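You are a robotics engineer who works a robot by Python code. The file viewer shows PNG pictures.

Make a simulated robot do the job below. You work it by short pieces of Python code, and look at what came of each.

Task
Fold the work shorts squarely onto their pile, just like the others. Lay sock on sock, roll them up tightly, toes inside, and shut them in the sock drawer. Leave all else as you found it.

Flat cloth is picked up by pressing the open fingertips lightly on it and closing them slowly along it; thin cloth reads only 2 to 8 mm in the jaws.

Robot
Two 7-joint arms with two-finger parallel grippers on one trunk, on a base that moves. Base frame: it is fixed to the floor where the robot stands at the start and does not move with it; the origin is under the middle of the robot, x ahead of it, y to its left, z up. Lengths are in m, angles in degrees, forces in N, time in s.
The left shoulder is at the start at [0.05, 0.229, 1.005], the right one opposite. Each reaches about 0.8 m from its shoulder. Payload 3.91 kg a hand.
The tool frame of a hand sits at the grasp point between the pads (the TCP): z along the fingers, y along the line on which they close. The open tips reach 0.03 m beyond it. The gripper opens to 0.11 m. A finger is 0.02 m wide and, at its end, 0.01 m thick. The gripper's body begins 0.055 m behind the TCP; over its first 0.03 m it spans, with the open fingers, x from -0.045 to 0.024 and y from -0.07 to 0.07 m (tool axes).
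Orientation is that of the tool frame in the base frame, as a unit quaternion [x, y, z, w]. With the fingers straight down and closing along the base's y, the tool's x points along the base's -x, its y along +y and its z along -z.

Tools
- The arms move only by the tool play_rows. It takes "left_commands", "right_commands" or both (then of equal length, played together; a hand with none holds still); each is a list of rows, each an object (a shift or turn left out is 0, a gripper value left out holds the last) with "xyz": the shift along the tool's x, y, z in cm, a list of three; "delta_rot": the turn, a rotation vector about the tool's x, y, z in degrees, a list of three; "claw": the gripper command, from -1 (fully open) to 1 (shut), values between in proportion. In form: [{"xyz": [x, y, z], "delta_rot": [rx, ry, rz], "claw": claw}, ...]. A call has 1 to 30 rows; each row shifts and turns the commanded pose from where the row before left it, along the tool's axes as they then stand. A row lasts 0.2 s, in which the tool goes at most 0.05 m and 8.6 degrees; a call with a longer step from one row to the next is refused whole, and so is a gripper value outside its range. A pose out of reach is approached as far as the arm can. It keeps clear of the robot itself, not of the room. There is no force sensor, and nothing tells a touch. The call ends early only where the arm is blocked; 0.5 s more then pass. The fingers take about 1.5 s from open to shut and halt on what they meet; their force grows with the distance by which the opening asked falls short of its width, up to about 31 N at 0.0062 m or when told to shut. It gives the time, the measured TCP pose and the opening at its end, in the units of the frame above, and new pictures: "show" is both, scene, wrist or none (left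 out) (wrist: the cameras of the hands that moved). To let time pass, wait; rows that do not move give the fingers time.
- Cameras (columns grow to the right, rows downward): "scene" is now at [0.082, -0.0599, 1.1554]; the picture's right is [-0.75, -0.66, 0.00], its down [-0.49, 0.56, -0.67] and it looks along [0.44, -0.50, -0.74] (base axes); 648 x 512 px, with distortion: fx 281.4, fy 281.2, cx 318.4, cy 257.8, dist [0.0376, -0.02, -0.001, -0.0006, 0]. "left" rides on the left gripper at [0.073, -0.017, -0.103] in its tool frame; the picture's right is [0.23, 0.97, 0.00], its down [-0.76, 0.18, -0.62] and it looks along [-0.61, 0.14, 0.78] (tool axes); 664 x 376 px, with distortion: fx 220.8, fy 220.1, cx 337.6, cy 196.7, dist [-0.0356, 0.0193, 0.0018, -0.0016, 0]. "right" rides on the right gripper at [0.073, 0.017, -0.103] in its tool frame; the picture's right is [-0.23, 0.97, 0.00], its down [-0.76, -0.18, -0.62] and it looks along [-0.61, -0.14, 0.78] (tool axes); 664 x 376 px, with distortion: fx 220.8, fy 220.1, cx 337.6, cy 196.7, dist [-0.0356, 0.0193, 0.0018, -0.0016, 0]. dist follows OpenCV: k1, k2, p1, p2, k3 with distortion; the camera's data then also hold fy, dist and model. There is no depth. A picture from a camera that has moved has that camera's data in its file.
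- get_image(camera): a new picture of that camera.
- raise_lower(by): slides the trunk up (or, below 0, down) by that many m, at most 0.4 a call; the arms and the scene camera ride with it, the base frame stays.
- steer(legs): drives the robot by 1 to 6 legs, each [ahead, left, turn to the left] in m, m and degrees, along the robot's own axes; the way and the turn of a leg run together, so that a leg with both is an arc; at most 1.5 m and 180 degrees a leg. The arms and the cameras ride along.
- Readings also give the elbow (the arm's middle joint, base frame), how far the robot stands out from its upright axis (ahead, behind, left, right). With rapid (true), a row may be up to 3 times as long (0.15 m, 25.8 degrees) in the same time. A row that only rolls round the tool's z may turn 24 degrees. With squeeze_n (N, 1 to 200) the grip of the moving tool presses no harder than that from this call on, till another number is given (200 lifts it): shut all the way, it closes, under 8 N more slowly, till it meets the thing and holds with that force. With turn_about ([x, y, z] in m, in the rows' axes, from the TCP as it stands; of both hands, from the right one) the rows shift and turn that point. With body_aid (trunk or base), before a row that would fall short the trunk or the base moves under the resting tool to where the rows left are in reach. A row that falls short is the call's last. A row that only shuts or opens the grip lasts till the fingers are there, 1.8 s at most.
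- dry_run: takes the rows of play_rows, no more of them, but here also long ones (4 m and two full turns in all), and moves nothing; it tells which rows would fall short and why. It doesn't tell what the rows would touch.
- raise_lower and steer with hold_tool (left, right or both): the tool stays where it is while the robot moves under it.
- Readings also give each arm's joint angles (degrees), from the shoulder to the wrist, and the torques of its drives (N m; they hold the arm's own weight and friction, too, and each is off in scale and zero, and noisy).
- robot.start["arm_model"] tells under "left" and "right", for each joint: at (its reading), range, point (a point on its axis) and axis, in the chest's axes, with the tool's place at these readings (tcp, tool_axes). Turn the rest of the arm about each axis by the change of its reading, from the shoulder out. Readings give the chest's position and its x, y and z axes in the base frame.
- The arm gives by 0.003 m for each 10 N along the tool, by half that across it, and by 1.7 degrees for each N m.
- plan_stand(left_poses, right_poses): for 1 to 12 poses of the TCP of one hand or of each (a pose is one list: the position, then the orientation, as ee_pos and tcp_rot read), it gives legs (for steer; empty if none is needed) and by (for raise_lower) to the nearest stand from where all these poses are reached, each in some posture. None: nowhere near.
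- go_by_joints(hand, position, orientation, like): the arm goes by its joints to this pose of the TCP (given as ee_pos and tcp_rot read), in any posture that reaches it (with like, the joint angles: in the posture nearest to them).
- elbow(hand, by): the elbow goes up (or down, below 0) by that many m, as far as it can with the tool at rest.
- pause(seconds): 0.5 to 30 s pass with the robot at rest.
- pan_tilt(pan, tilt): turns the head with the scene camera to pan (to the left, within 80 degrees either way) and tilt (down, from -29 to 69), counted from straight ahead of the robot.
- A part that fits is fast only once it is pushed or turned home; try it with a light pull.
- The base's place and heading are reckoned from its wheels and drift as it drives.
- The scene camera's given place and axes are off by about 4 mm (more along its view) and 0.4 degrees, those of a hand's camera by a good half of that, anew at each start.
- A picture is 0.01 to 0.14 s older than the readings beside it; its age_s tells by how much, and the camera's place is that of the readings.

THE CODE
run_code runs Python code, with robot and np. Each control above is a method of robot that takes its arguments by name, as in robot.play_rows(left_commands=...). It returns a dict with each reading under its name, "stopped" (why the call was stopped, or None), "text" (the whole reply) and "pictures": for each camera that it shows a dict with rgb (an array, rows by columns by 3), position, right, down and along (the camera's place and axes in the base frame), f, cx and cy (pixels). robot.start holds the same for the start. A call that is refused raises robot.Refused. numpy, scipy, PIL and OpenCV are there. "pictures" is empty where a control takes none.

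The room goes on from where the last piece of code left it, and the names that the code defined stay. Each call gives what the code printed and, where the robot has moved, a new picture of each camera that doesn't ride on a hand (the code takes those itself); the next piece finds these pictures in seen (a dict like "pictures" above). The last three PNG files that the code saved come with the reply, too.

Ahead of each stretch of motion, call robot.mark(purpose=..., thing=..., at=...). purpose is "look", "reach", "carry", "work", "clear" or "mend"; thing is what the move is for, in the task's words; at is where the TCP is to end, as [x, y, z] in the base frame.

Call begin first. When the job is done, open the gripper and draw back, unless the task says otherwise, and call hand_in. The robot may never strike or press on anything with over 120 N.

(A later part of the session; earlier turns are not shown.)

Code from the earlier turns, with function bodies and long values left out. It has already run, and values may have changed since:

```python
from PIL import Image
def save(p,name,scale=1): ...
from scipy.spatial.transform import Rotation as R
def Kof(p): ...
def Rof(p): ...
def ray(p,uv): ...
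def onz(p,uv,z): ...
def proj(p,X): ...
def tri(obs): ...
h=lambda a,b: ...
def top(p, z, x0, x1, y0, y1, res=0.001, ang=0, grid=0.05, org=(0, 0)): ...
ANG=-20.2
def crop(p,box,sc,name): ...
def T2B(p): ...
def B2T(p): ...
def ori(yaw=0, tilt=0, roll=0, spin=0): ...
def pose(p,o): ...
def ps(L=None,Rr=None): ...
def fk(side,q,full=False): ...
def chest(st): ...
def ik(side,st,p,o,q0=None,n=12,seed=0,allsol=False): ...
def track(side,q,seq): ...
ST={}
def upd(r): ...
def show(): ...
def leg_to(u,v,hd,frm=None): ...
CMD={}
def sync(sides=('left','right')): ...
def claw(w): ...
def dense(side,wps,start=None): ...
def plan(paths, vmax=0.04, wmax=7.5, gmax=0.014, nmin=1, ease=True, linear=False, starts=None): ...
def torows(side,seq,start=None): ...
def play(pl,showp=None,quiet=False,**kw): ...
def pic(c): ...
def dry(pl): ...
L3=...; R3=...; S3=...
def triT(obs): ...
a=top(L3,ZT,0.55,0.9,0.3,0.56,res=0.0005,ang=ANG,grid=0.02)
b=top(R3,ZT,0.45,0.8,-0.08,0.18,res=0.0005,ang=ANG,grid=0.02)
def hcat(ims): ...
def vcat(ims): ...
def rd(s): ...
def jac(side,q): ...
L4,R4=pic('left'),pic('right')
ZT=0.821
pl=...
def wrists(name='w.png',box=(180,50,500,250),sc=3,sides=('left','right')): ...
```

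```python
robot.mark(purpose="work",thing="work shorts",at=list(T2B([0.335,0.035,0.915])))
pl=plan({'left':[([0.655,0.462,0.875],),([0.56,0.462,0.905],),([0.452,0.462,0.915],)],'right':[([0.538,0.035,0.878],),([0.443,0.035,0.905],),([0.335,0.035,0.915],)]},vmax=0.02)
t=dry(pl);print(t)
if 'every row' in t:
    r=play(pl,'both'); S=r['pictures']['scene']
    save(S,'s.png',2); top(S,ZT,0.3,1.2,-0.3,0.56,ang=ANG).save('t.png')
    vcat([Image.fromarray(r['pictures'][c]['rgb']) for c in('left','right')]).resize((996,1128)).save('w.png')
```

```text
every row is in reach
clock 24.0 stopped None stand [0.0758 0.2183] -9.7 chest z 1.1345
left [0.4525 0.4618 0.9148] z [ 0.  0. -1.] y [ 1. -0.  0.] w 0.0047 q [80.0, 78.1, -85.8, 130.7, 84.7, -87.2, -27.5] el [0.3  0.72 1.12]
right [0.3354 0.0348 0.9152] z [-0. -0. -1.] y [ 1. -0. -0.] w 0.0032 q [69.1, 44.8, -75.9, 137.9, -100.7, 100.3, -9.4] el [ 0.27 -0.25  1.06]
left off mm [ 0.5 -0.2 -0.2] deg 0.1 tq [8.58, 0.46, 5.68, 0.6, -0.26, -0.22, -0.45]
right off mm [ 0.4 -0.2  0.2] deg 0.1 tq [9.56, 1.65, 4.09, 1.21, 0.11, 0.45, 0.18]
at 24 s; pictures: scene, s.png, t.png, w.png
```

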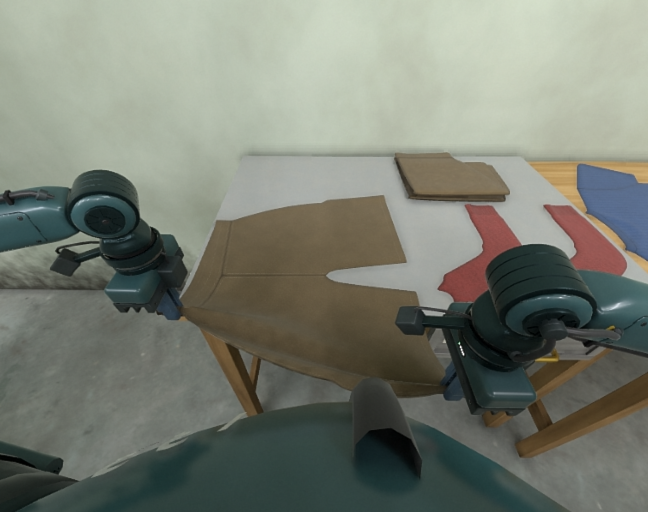

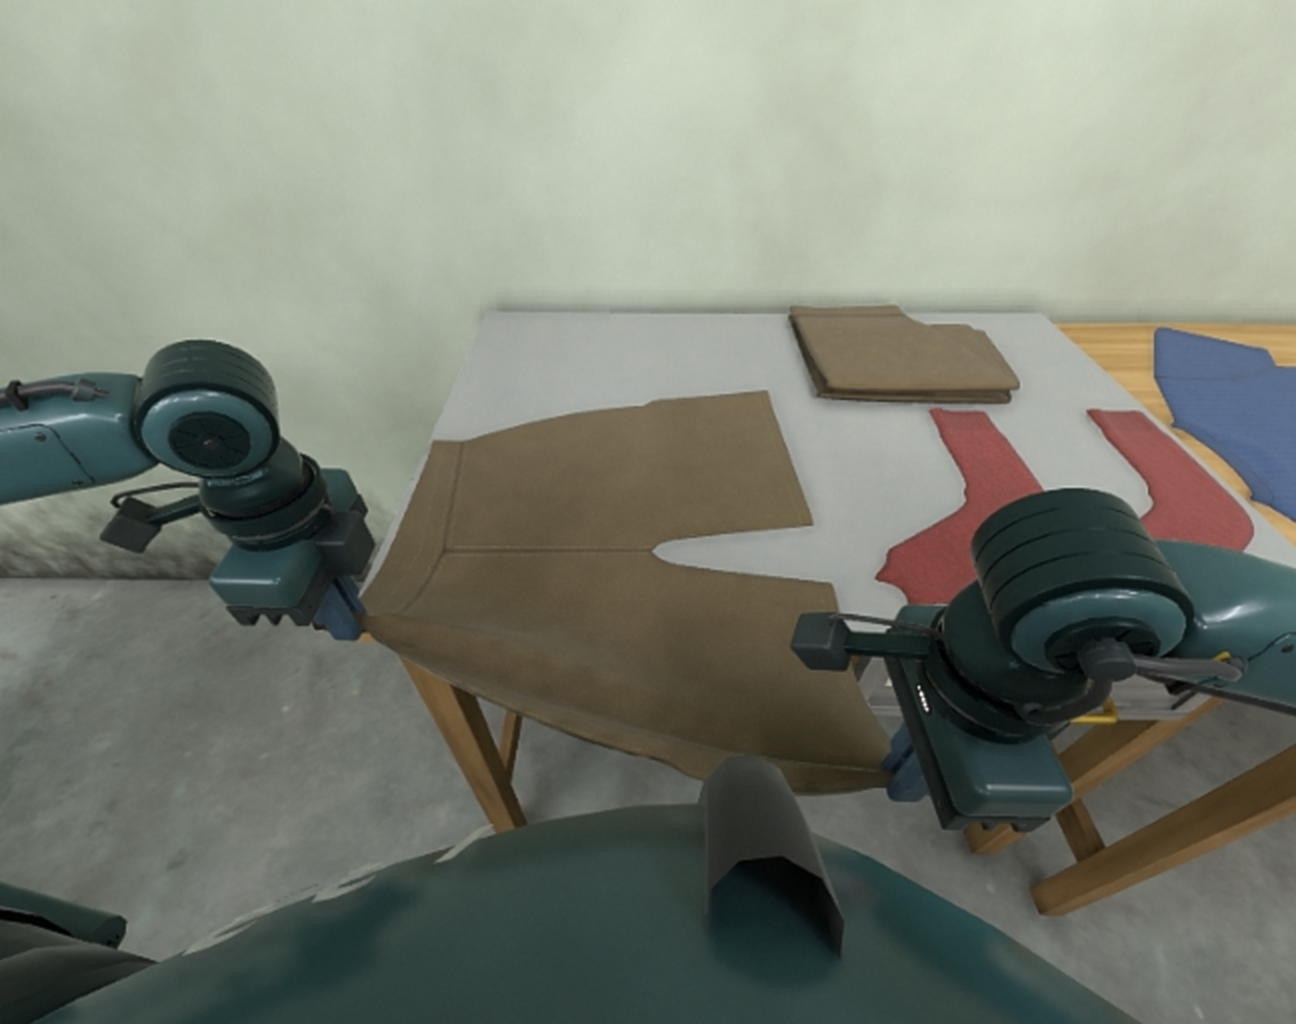

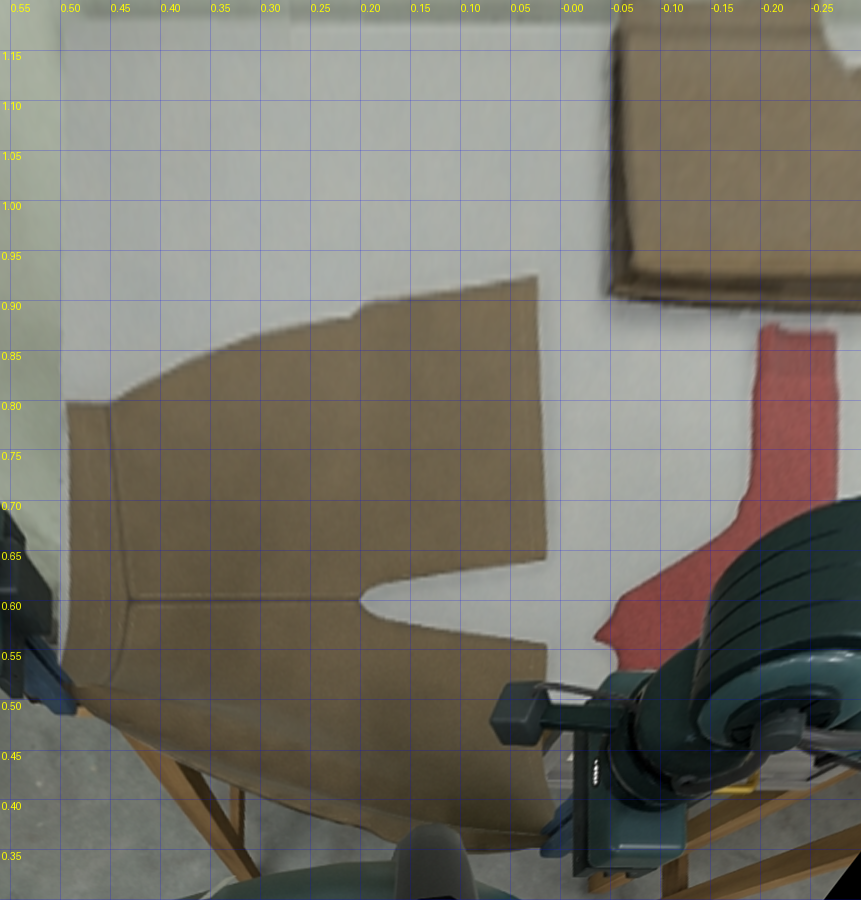

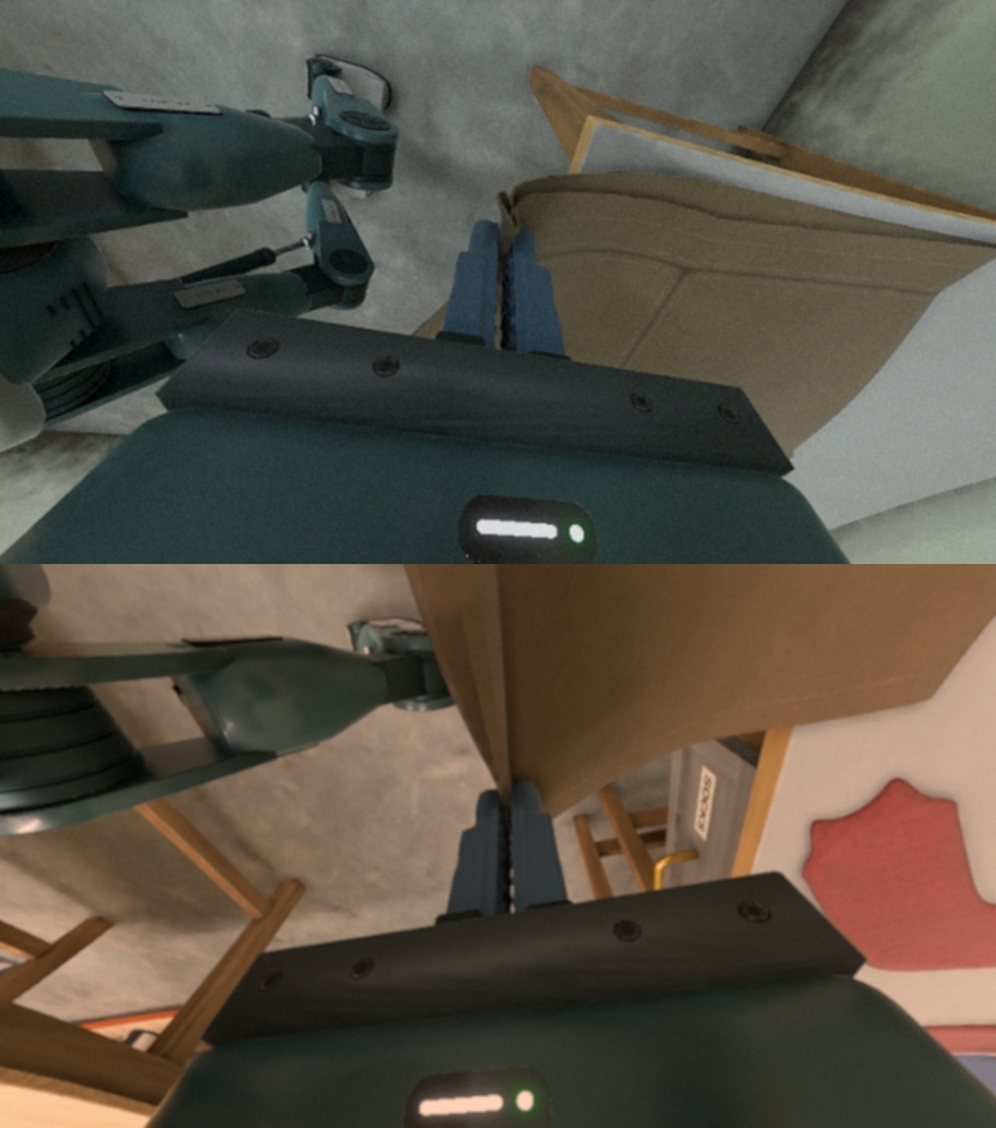

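```python
UC=0.60; ZC=0.828
def arcp(Rr,a,v,tilt=0,uc=UC):  # a: degrees from the near side; TCP for finger tips on the arc
    o=ori(spin=-90,tilt=tilt); tip=np.array([uc-Rr*np.cos(np.radians(a)),v,ZC+Rr*np.sin(np.radians(a))])
    return (tip-0.03*B2T(o.apply([0,0,1])),o)
pl=plan({'left':[arcp(0.155,40,0.462),arcp(0.15,65,0.462),arcp(0.148,92,0.462)],'right':[arcp(0.262,35,0.037),arcp(0.255,63,0.04),arcp(0.25,92,0.043)]},vmax=0.025)
print(pl['left'][-1][0],pl['right'][-1][0])
qL=np.array(ST['left_joint angles']);qR=np.array(ST['right_joint angles'])
A=(0.076,0.218,-9.7,1.134); Bs=(0.28,0.2,12,1.134)
track('left',qL,[(A,*arcp(0.148,92,0.462)),(Bs,*arcp(0.148,92,0.462)),(Bs,*arcp(0.16,175,0.462,-25))])
track('right',qR,[(A,*arcp(0.25,92,0.043)),(Bs,*arcp(0.25,92,0.043)),(Bs,*arcp(0.275,177,0.05,-25))])
t=dry(pl);print(t)
if 'every row' in t:
    robot.mark(purpose="work",thing="work shorts",at=list(T2B(pl['right'][-1][0])))
    r=play(pl,'both'); S=r['pictures']['scene']
    save(S,'s.png',2)
    vcat([Image.fromarray(r['pictures'][c]['rgb']) for c in('left','right')]).resize((996,1128)).save('w.png')
```

```text
[0.6052 0.462  1.0059] [0.6087 0.043  1.1078]
left [0.61 0.46 1.01] err 0.0 [ 111.   58. -108.   94.  101.  -90.  -46.] [0.37 0.66 1.19]
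left [0.61 0.46 1.01] err 0.0 [ 115.   51. -106.  122.  105.  -85.  -34.] [0.42 0.7  1.22]
left [0.77 0.46 0.87] err 0.0 [  90.   11. -115.   45.  116.  -96.  -72.] [0.57 0.54 1.13]
right [0.61 0.04 1.11] err 0.0 [ 118.   12. -111.   59.  -59.   93.  -57.] [ 0.35 -0.11  1.27]
right [0.61 0.04 1.11] err 0.0 [ 141.   61. -109.  131.  -55.   95.  -11.] [ 0.54 -0.25  1.26]
right [0.89 0.05 0.87] err 0.0 [  87.   18. -116.   28.  -59.   99.  -71.] [ 0.69 -0.03  1.11]
every row is in reach
clock 27.8 stopped None stand [0.0757 0.2183] -9.7 chest z 1.1345
left [0.6053 0.4613 1.0056] z [ 0.  0. -1.] y [ 1. -0.  0.] w 0.0045 q [91.3, 58.5, -80.8, 93.7, 91.3, -100.2, -44.8] el [0.38 0.66 1.14]
right [0.6086 0.0431 1.1072] z [ 0. -0. -1.] y [1. 0. 0.] w 0.0032 q [106.7, 13.6, -87.8, 59.0, -79.0, 103.5, -53.0] el [ 0.36 -0.12  1.22]
left off mm [ 0.2 -0.7 -0.3] deg 0.0 tq [15.71, -0.69, 6.76, 1.55, -0.31, -0.03, -0.33]
right off mm [-0.1  0.1 -0.6] deg 0.3 tq [16.89, 1.25, 5.21, -1.18, 0.05, 0.14, 0.12]
at 28 s; pictures: scene, s.png, w.png
```

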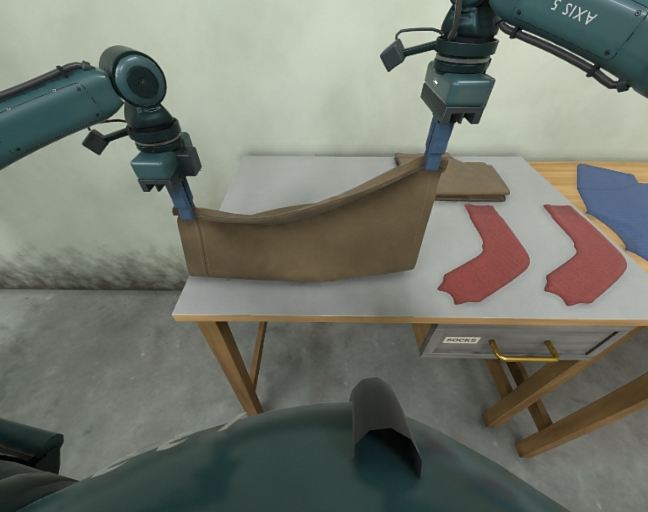

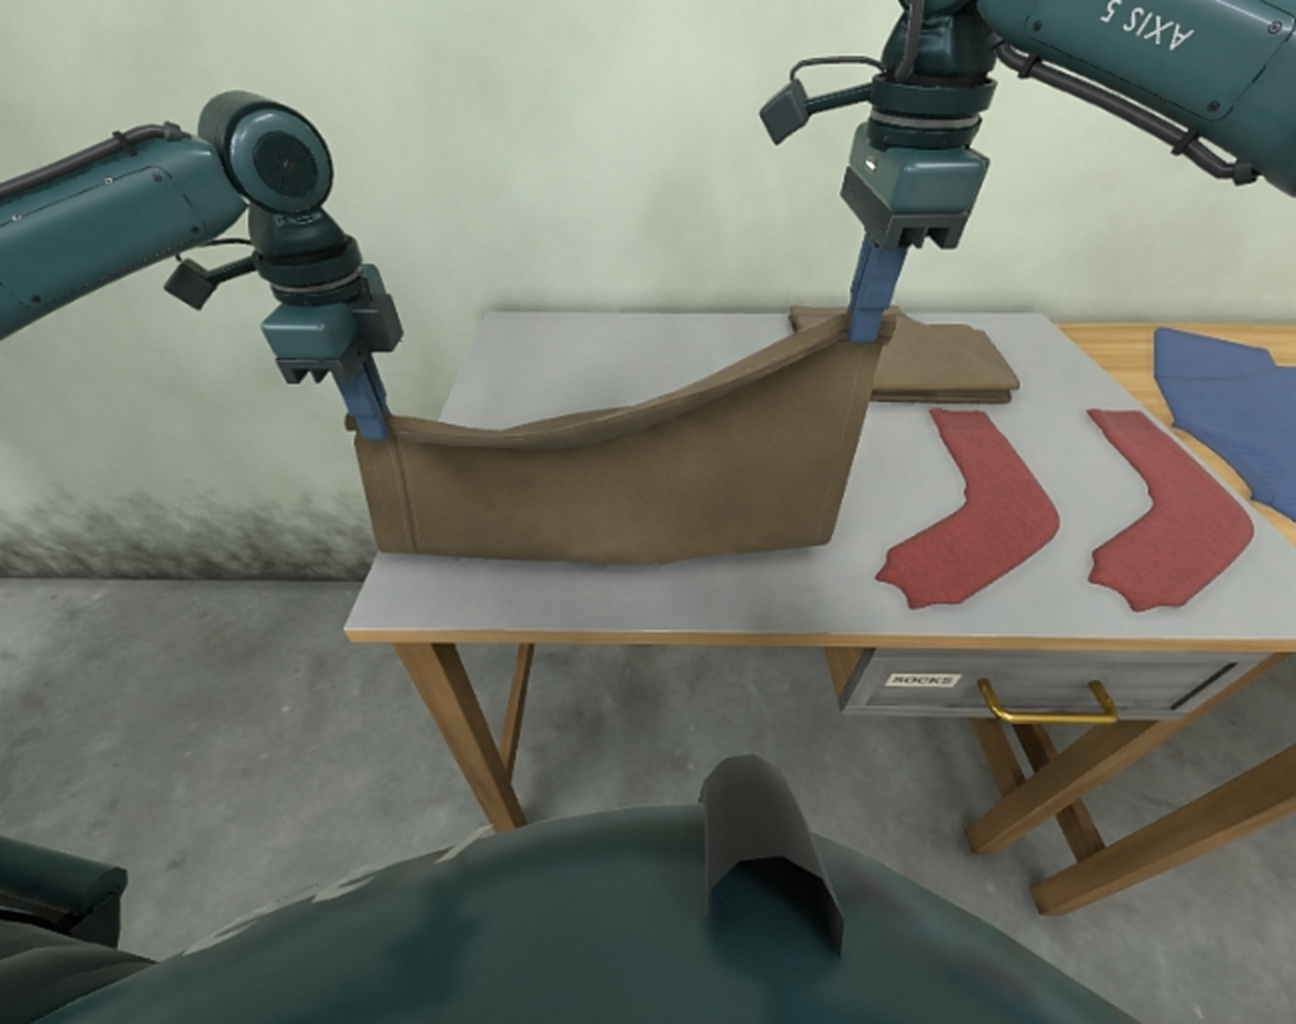

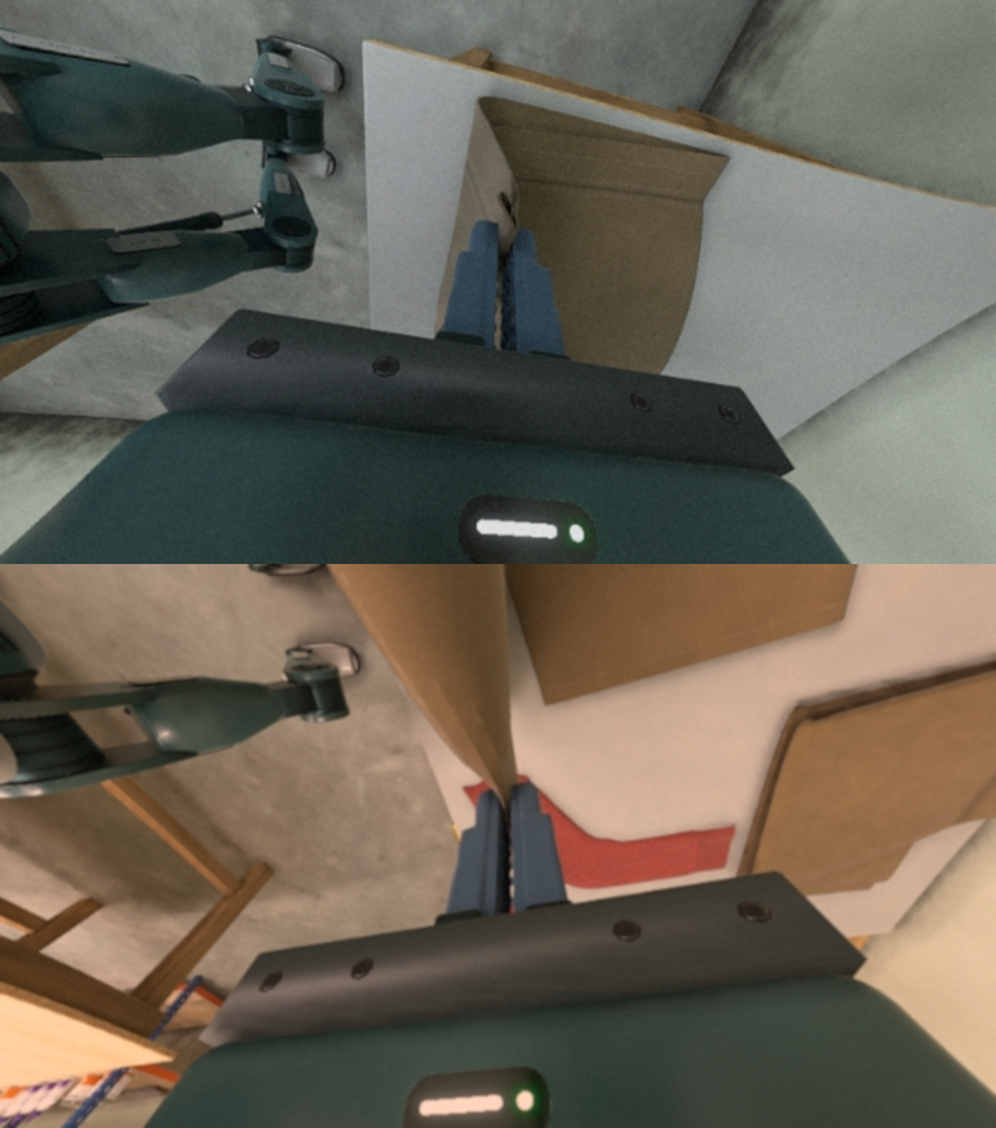

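```python
L5,R5=r['pictures']['left'],r['pictures']['right']
robot.mark(purpose="work",thing="work shorts",at=list(T2B(CMD['right'][0])))
r=upd(robot.steer(legs=[leg_to(0.285,0.2,12)],hold_tool='both')); show(); print(r['text'][-400:])
sync()
S=r['pictures']['scene']; save(S,'s.png',2)
L6,R6=pic('left'),pic('right')
hcat([top(L6,ZT,0.45,1.0,0.2,0.56,ang=ANG),top(R6,ZT,0.45,1.2,-0.4,0.2,ang=ANG)]).save('t.png')
hcat([top(L5,ZT,0.45,1.0,0.2,0.56,ang=ANG),top(R5,ZT,0.45,1.2,-0.4,0.2,ang=ANG)]).save('t0.png')
```

```text
clock 33.0 stopped None stand [0.2797 0.2019] 11.8 chest z 1.1351
left [0.6024 0.4596 1.0058] z [-0. -0. -1.] y [ 1. -0. -0.] w 0.0045 q [91.8, 52.5, -79.7, 123.0, 97.4, -99.2, -30.4] el [0.44 0.7  1.15]
right [0.6027 0.0406 1.1075] z [ 0. -0. -1.] y [ 1.   -0.01  0.  ] w 0.0032 q [116.0, 62.3, -80.2, 132.0, -58.2, 105.2, -2.8] el [ 0.57 -0.24  1.21]
8.2, 105.2, -2.8]
right_joint torques: [8.36, -1.95, 3.99, -2.98, 0.01, 0.1, 0.21]
right_elbow: [0.4499, -0.4261, 1.209]
trunk travel left (down, up): [-0.355, 0.148]
robot x, y, heading: [0.3322, 0.0929, -8.4]
stands out: [0.43, 0.3, 0.52, 0.55]
chest position: [0.3318, 0.0914, 1.1351]
chest axes: [[0.9888, -0.1491, 0.0003], [0.1491, 0.9888, 0.0], [-0.0003, 0.0, 1.0]]
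head pan, tilt: [10.1, 45.0]
at 34 s; pictures: scene, s.png, t.png, t0.png
```

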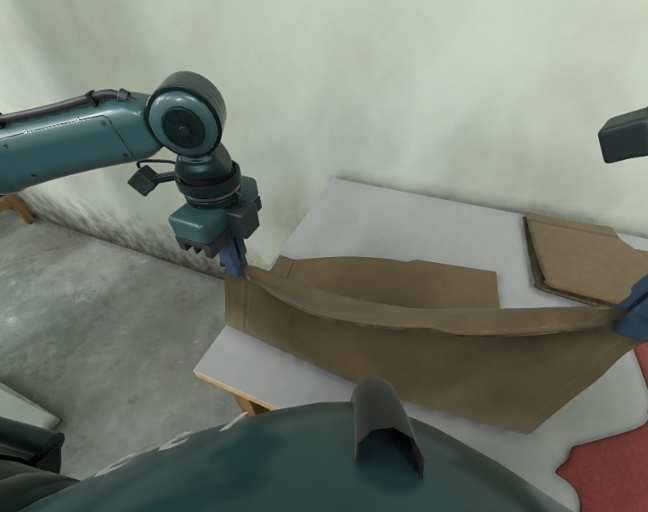

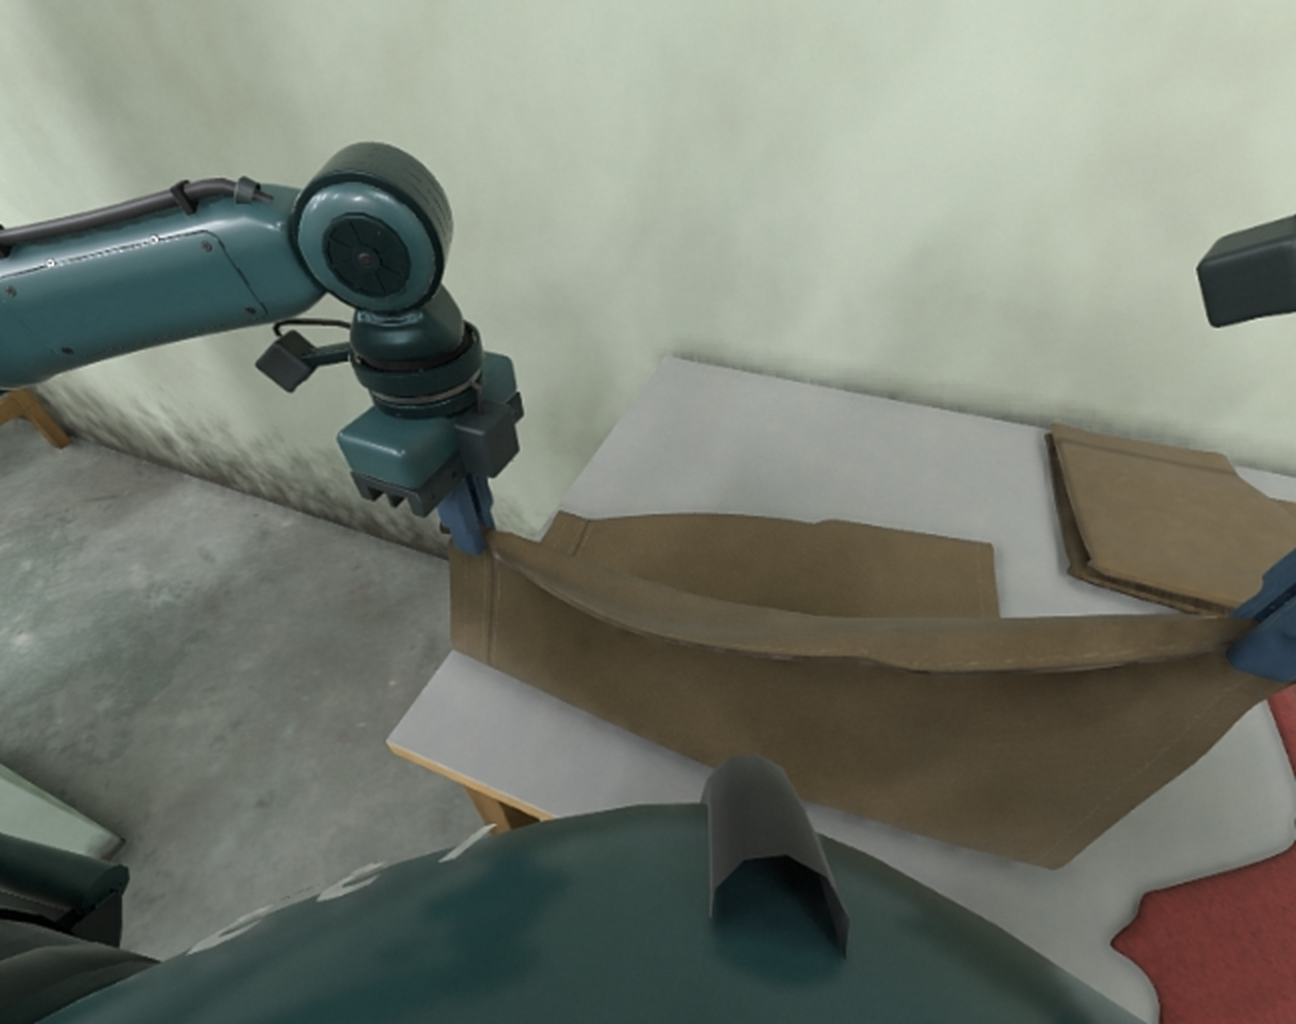

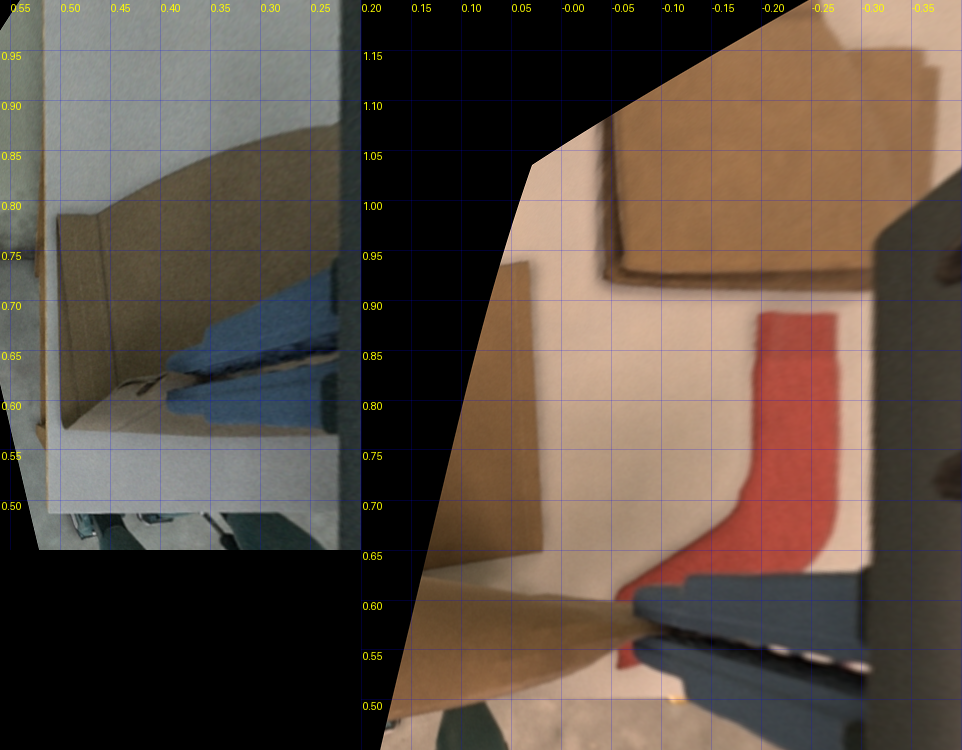

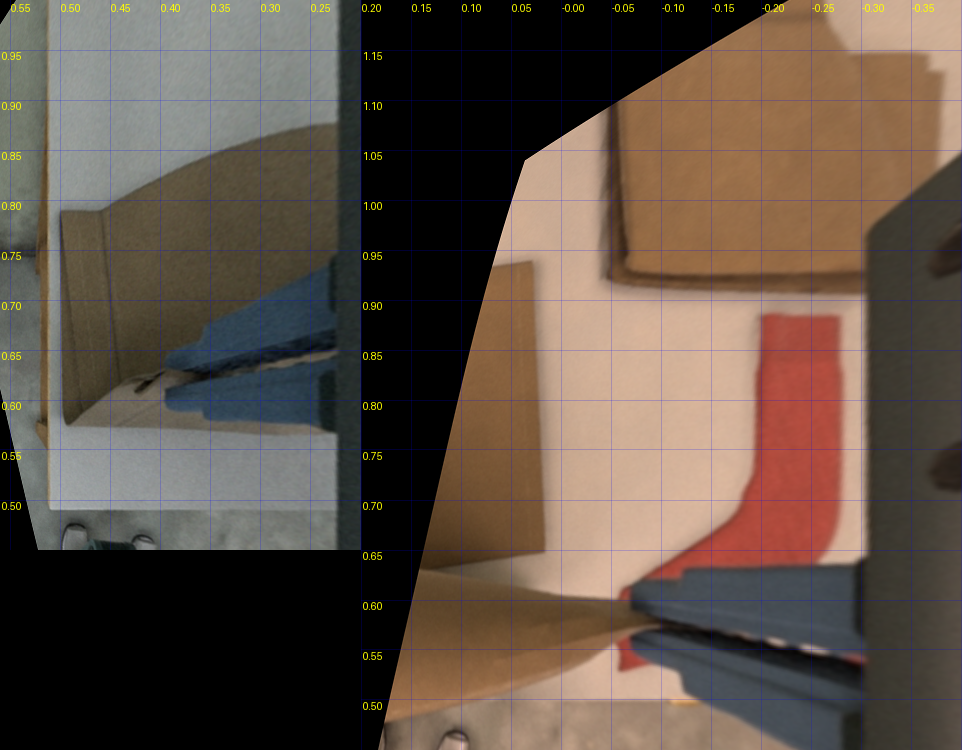

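```python
def tipp(p,o): return (np.array(p,float)-0.03*B2T(o.apply([0,0,1])),o)
pl=plan({'left':[arcp(0.152,122,0.463,-8),arcp(0.158,148,0.465,-16),tipp([0.757,0.467,0.858],ori(spin=-90,tilt=-22))],
         'right':[arcp(0.258,122,0.048,-8),arcp(0.272,150,0.053,-16),tipp([0.885,0.057,0.862],ori(spin=-90,tilt=-22))]},vmax=0.025)
t=dry(pl);print(t)
def views(r=None,box=(0.45,1.2,-0.4,0.56),z=None):
    S=pic('scene'); L=pic('left'); Rr=pic('right')
    save(S,'s.png',2); vcat([Image.fromarray(p['rgb']) for p in(L,Rr)]).resize((996,1128)).save('w.png')
    top(S,z or ZT,*box,ang=ANG).save('t.png'); return S,L,Rr
if 'every row' in t:
    robot.mark(purpose="work",thing="work shorts",at=list(T2B(pl['right'][-1][0])))
    r=play(pl); S,L,Rr=views()
```

```text
every row is in reach
clock 37.9 stopped None stand [0.2797 0.2019] 11.8 chest z 1.1352
left [0.7682 0.4669 0.8862] z [-0.37  0.   -0.93] y [ 0.93  0.   -0.37] w 0.0045 q [82.3, 18.4, -89.4, 54.3, 94.1, -103.9, -64.7] el [0.56 0.57 1.1 ]
right [0.8967 0.0572 0.8896] z [-0.37 -0.   -0.93] y [ 0.93 -0.   -0.37] w 0.0032 q [84.5, 19.1, -94.4, 29.4, -79.3, 102.7, -67.7] el [ 0.68 -0.03  1.1 ]
left off mm [-0.  -0.1  0.4] deg 0.4 tq [20.75, -0.79, 5.11, 1.72, -0.15, -0.21, -0.3]
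right off mm [ 0.4  0.2 -0.2] deg 0.4 tq [17.47, 1.6, 2.56, -0.04, 0.1, 0.32, 0.22]
at 38 s; pictures: scene, s.png, w.png, t.png
```

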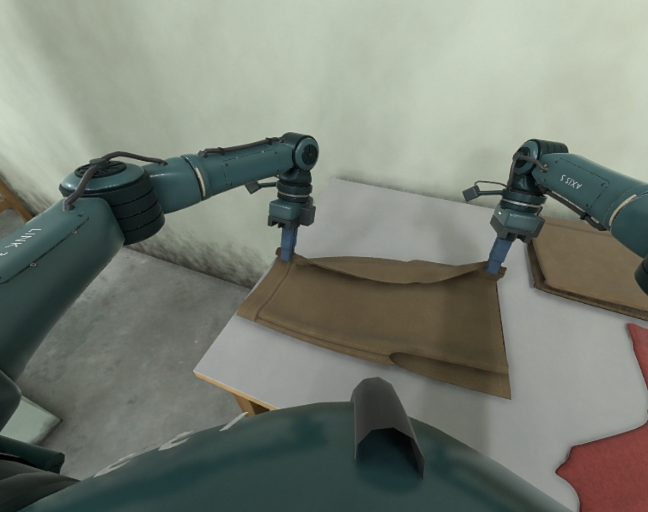

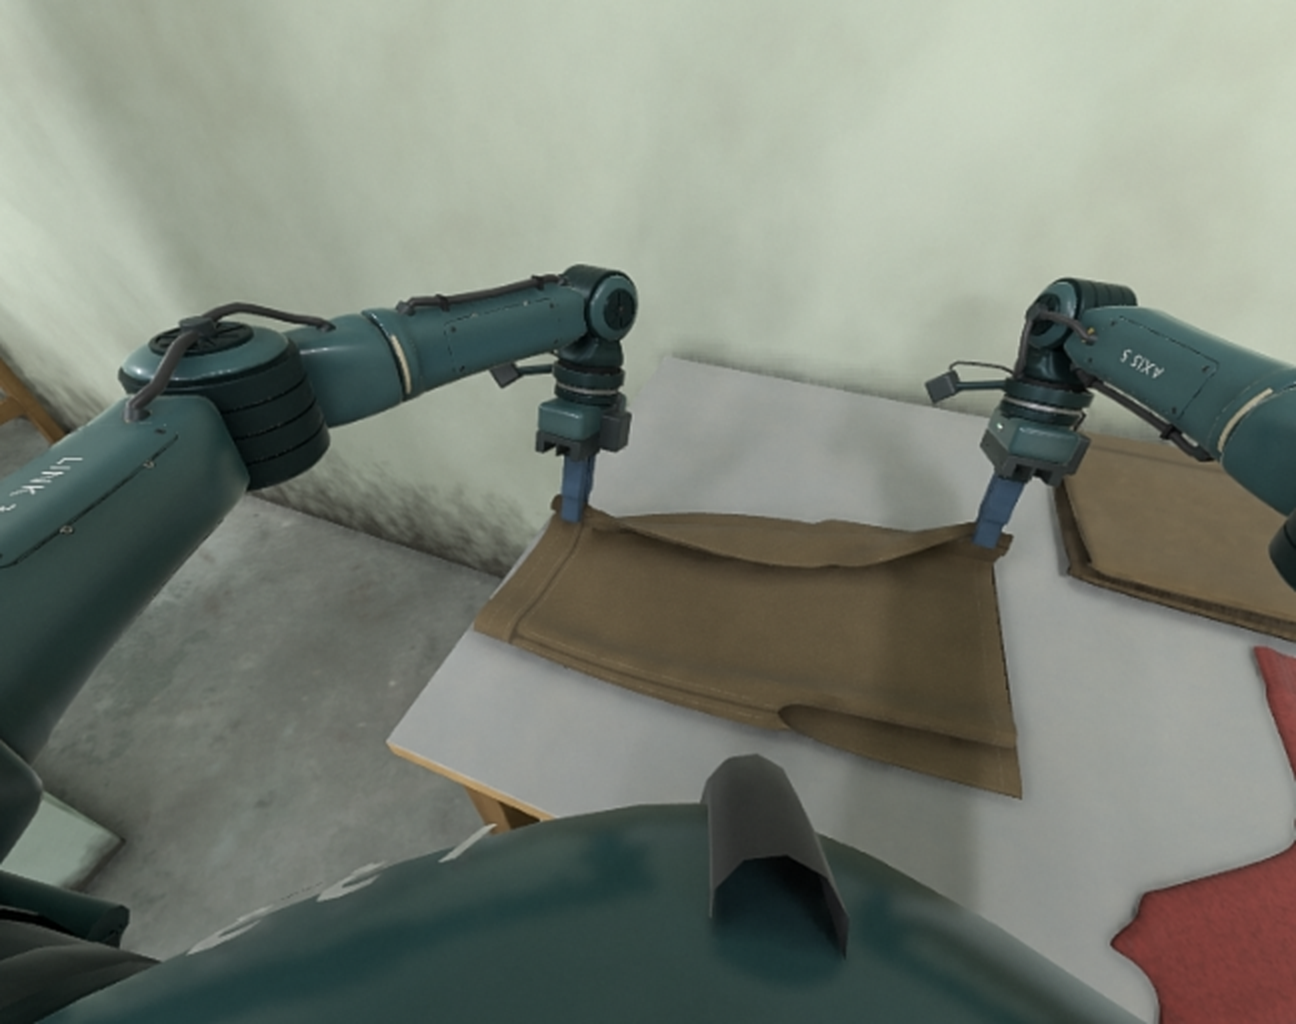

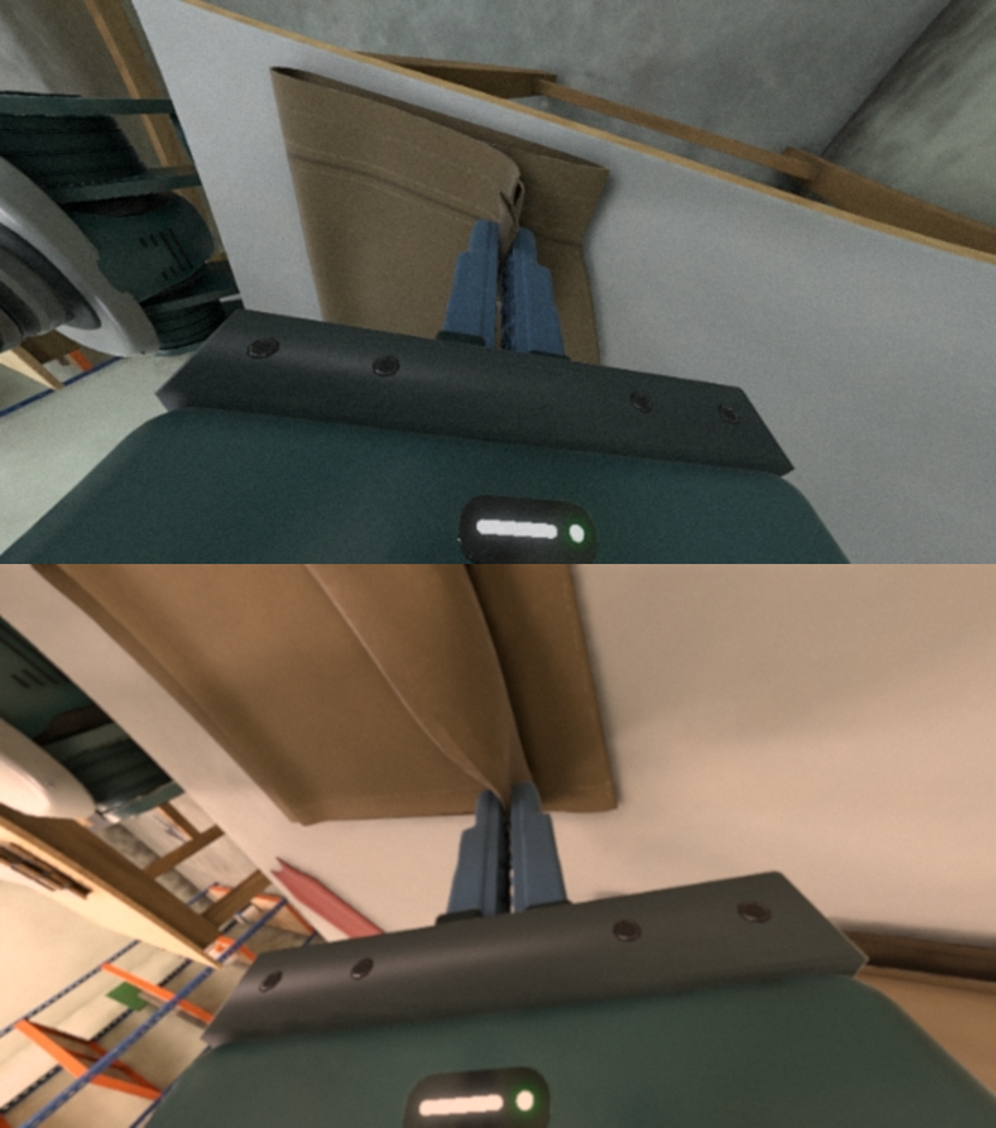

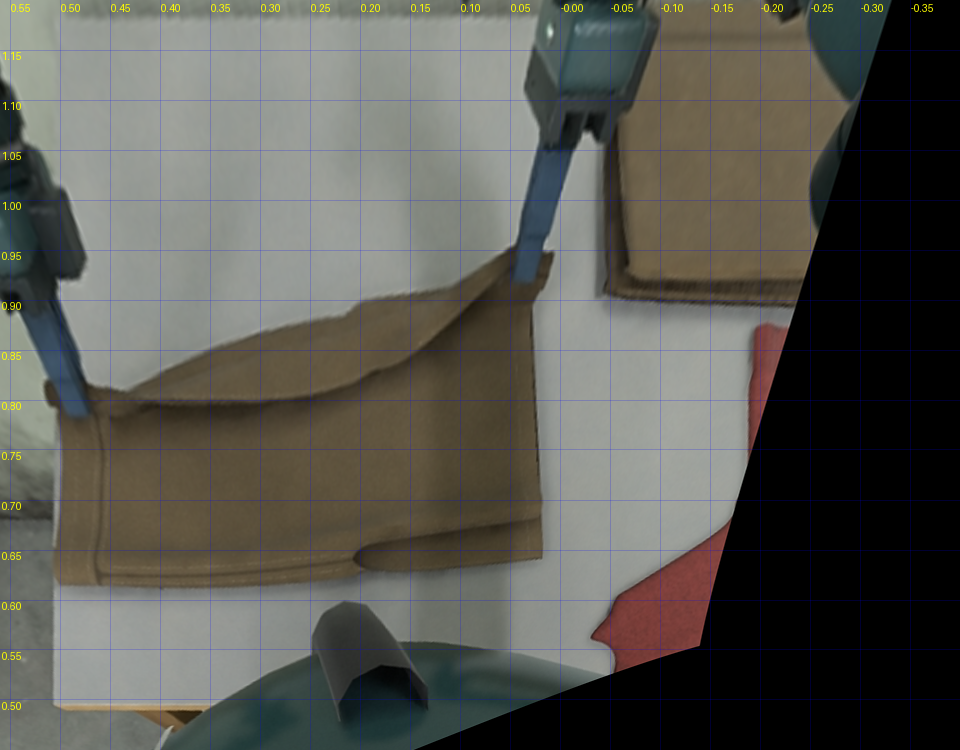

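```python
robot.mark(purpose="mend",thing="work shorts",at=list(T2B([0.865,0.057,0.868])))
o1=ori(spin=-90,tilt=-16);o2=ori(spin=-90,tilt=-28)
pl=plan({'left':[tipp([0.715,0.466,0.90],o1),tipp([0.675,0.465,0.935],o1),tipp([0.715,0.466,0.885],o2),tipp([0.728,0.466,0.842],o2)],
         'right':[tipp([0.815,0.055,0.95],o1),tipp([0.745,0.053,1.015],o1),tipp([0.825,0.055,0.92],o2),tipp([0.850,0.056,0.845],o2)]},vmax=0.03)
t=dry(pl);print(t)
if 'every row' in t:
    r=play(pl); S,L,Rr=views()
```

```text
every row is in reach
clock 41.8 stopped None stand [0.2797 0.2019] 11.8 chest z 1.135
left [0.7423 0.4659 0.869 ] z [-0.47  0.   -0.88] y [ 0.88  0.   -0.47] w 0.0043 q [83.0, 18.9, -97.0, 55.7, 101.7, -104.0, -64.2] el [0.56 0.57 1.1 ]
right [0.8646 0.0564 0.8718] z [-0.47 -0.   -0.88] y [ 0.88 -0.   -0.47] w 0.0032 q [83.4, 22.9, -98.6, 37.4, -72.5, 103.7, -63.7] el [ 0.68 -0.06  1.1 ]
left off mm [ 0.2 -0.1  0.5] deg 0.2 tq [20.91, -0.78, 5.36, 1.14, -0.01, -0.24, -0.27]
right off mm [0.5 0.4 0.3] deg 0.1 tq [17.11, 1.77, 2.95, -0.13, 0.12, 0.37, 0.22]
at 42 s; pictures: scene, s.png, w.png, t.png
```

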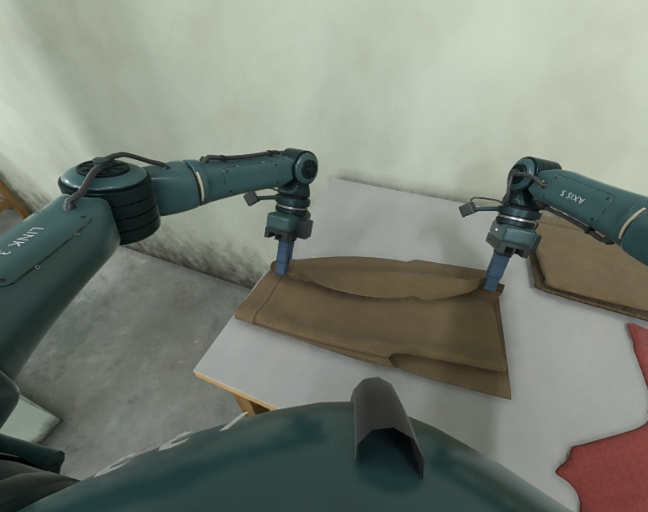

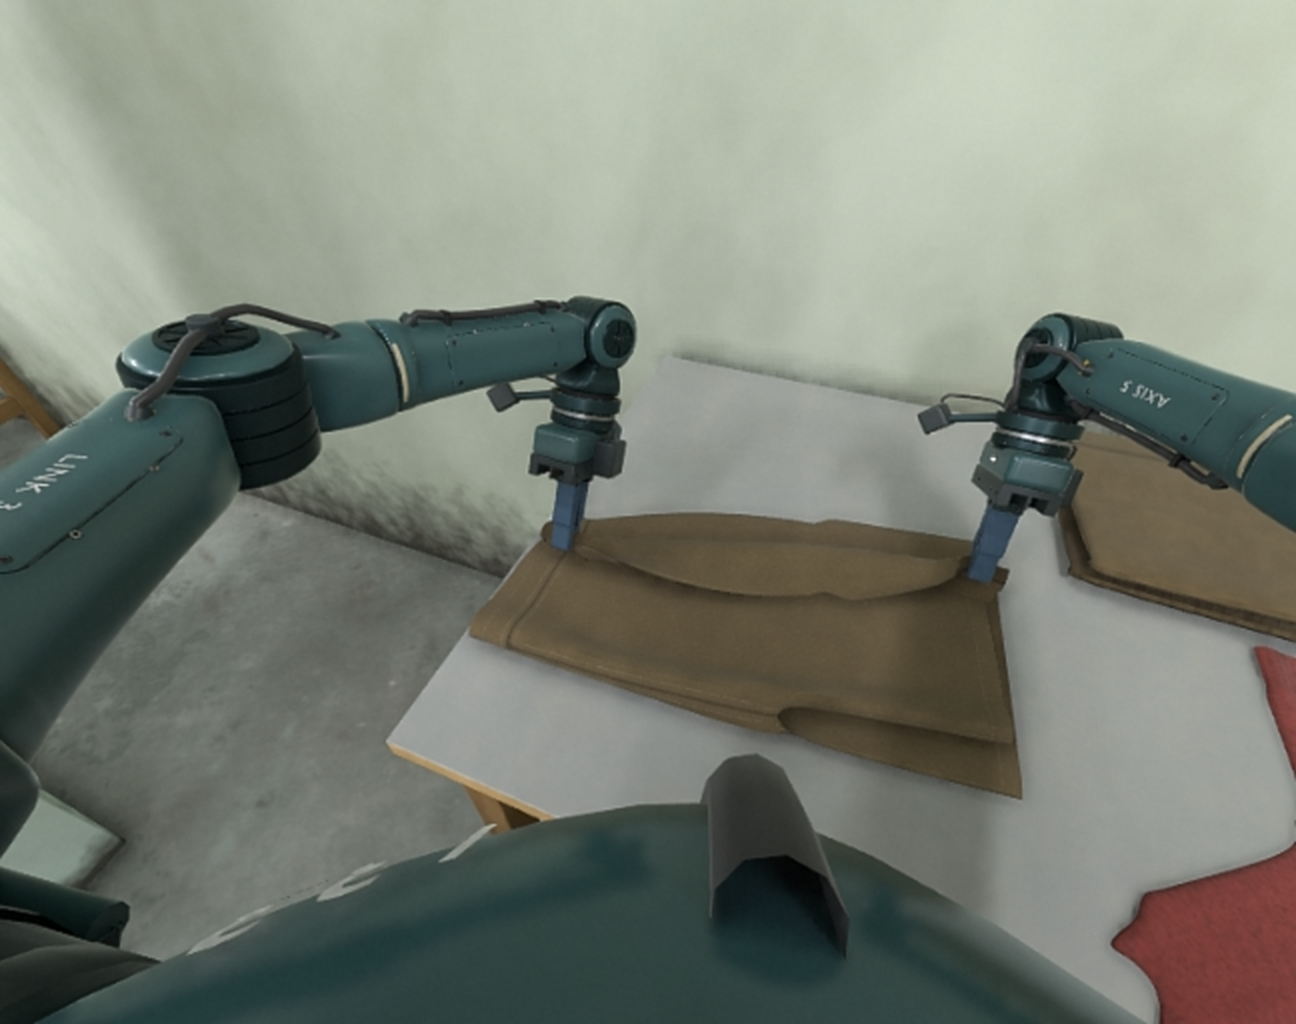

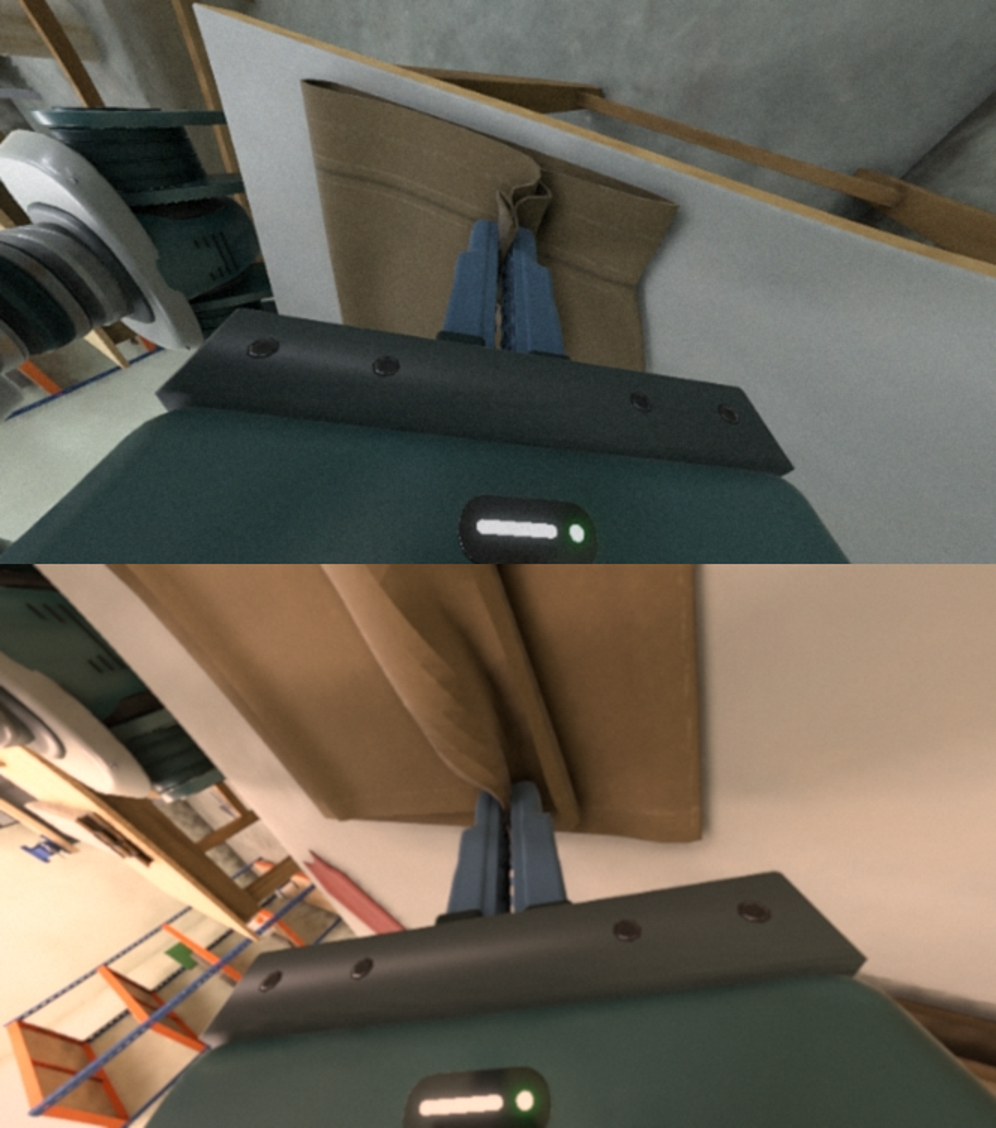

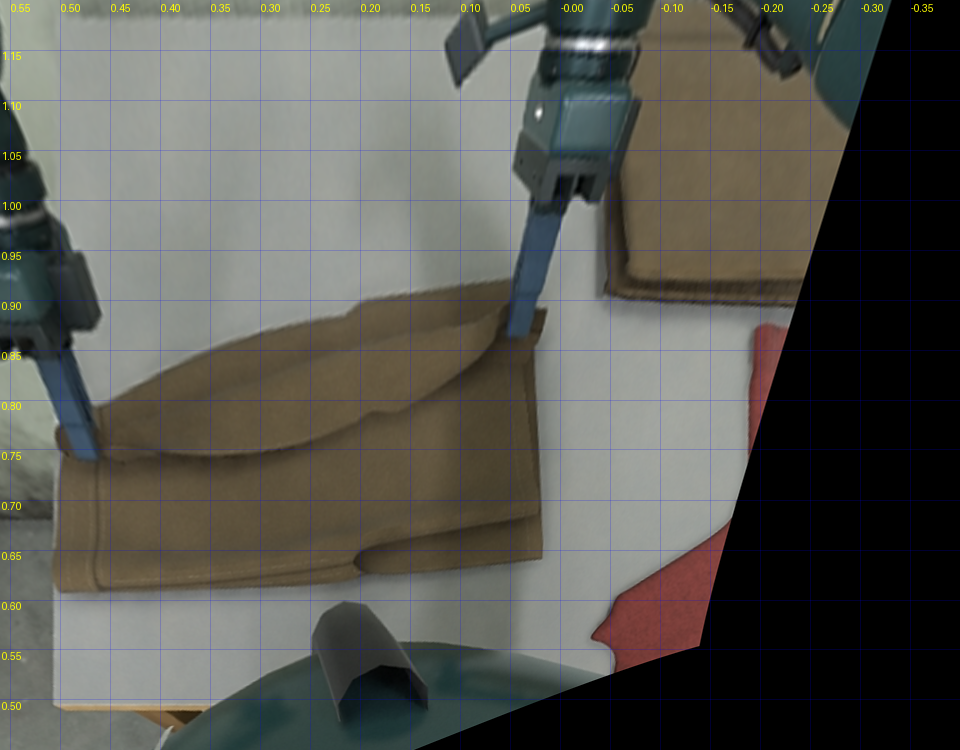

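```python
print('corner at apex',triT([(S3,h(830,543)),(S,h(1058,868))]))
print('waist fold at apex',triT([(S3,h(379,551)),(S,h(452,650))]))
print('top corner now',triT([(Rr,(331/1.5,(818-564)/1.5)),(S,h(1011,742))]))
print('bottom corner',B2T(onz(S,[h(1022,798)],0.824)),B2T(onz(S3,[h(812,525)],0.824)))
crop(S,(225,240,525,410),4.2,'c.png')
```

```text
corner at apex (array([0.586 , 0.0139, 0.8499]), array([1.3, 1.3]))
waist fold at apex (array([0.5779, 0.4895, 0.8444]), array([3., 3.]))
top corner now (array([0.6785, 0.029 , 0.8359]), array([0.7, 0.7]))
bottom corner [[0.641  0.0194 0.824 ]] [[0.6366 0.0174 0.824 ]]
at 42 s; pictures: c.png
```

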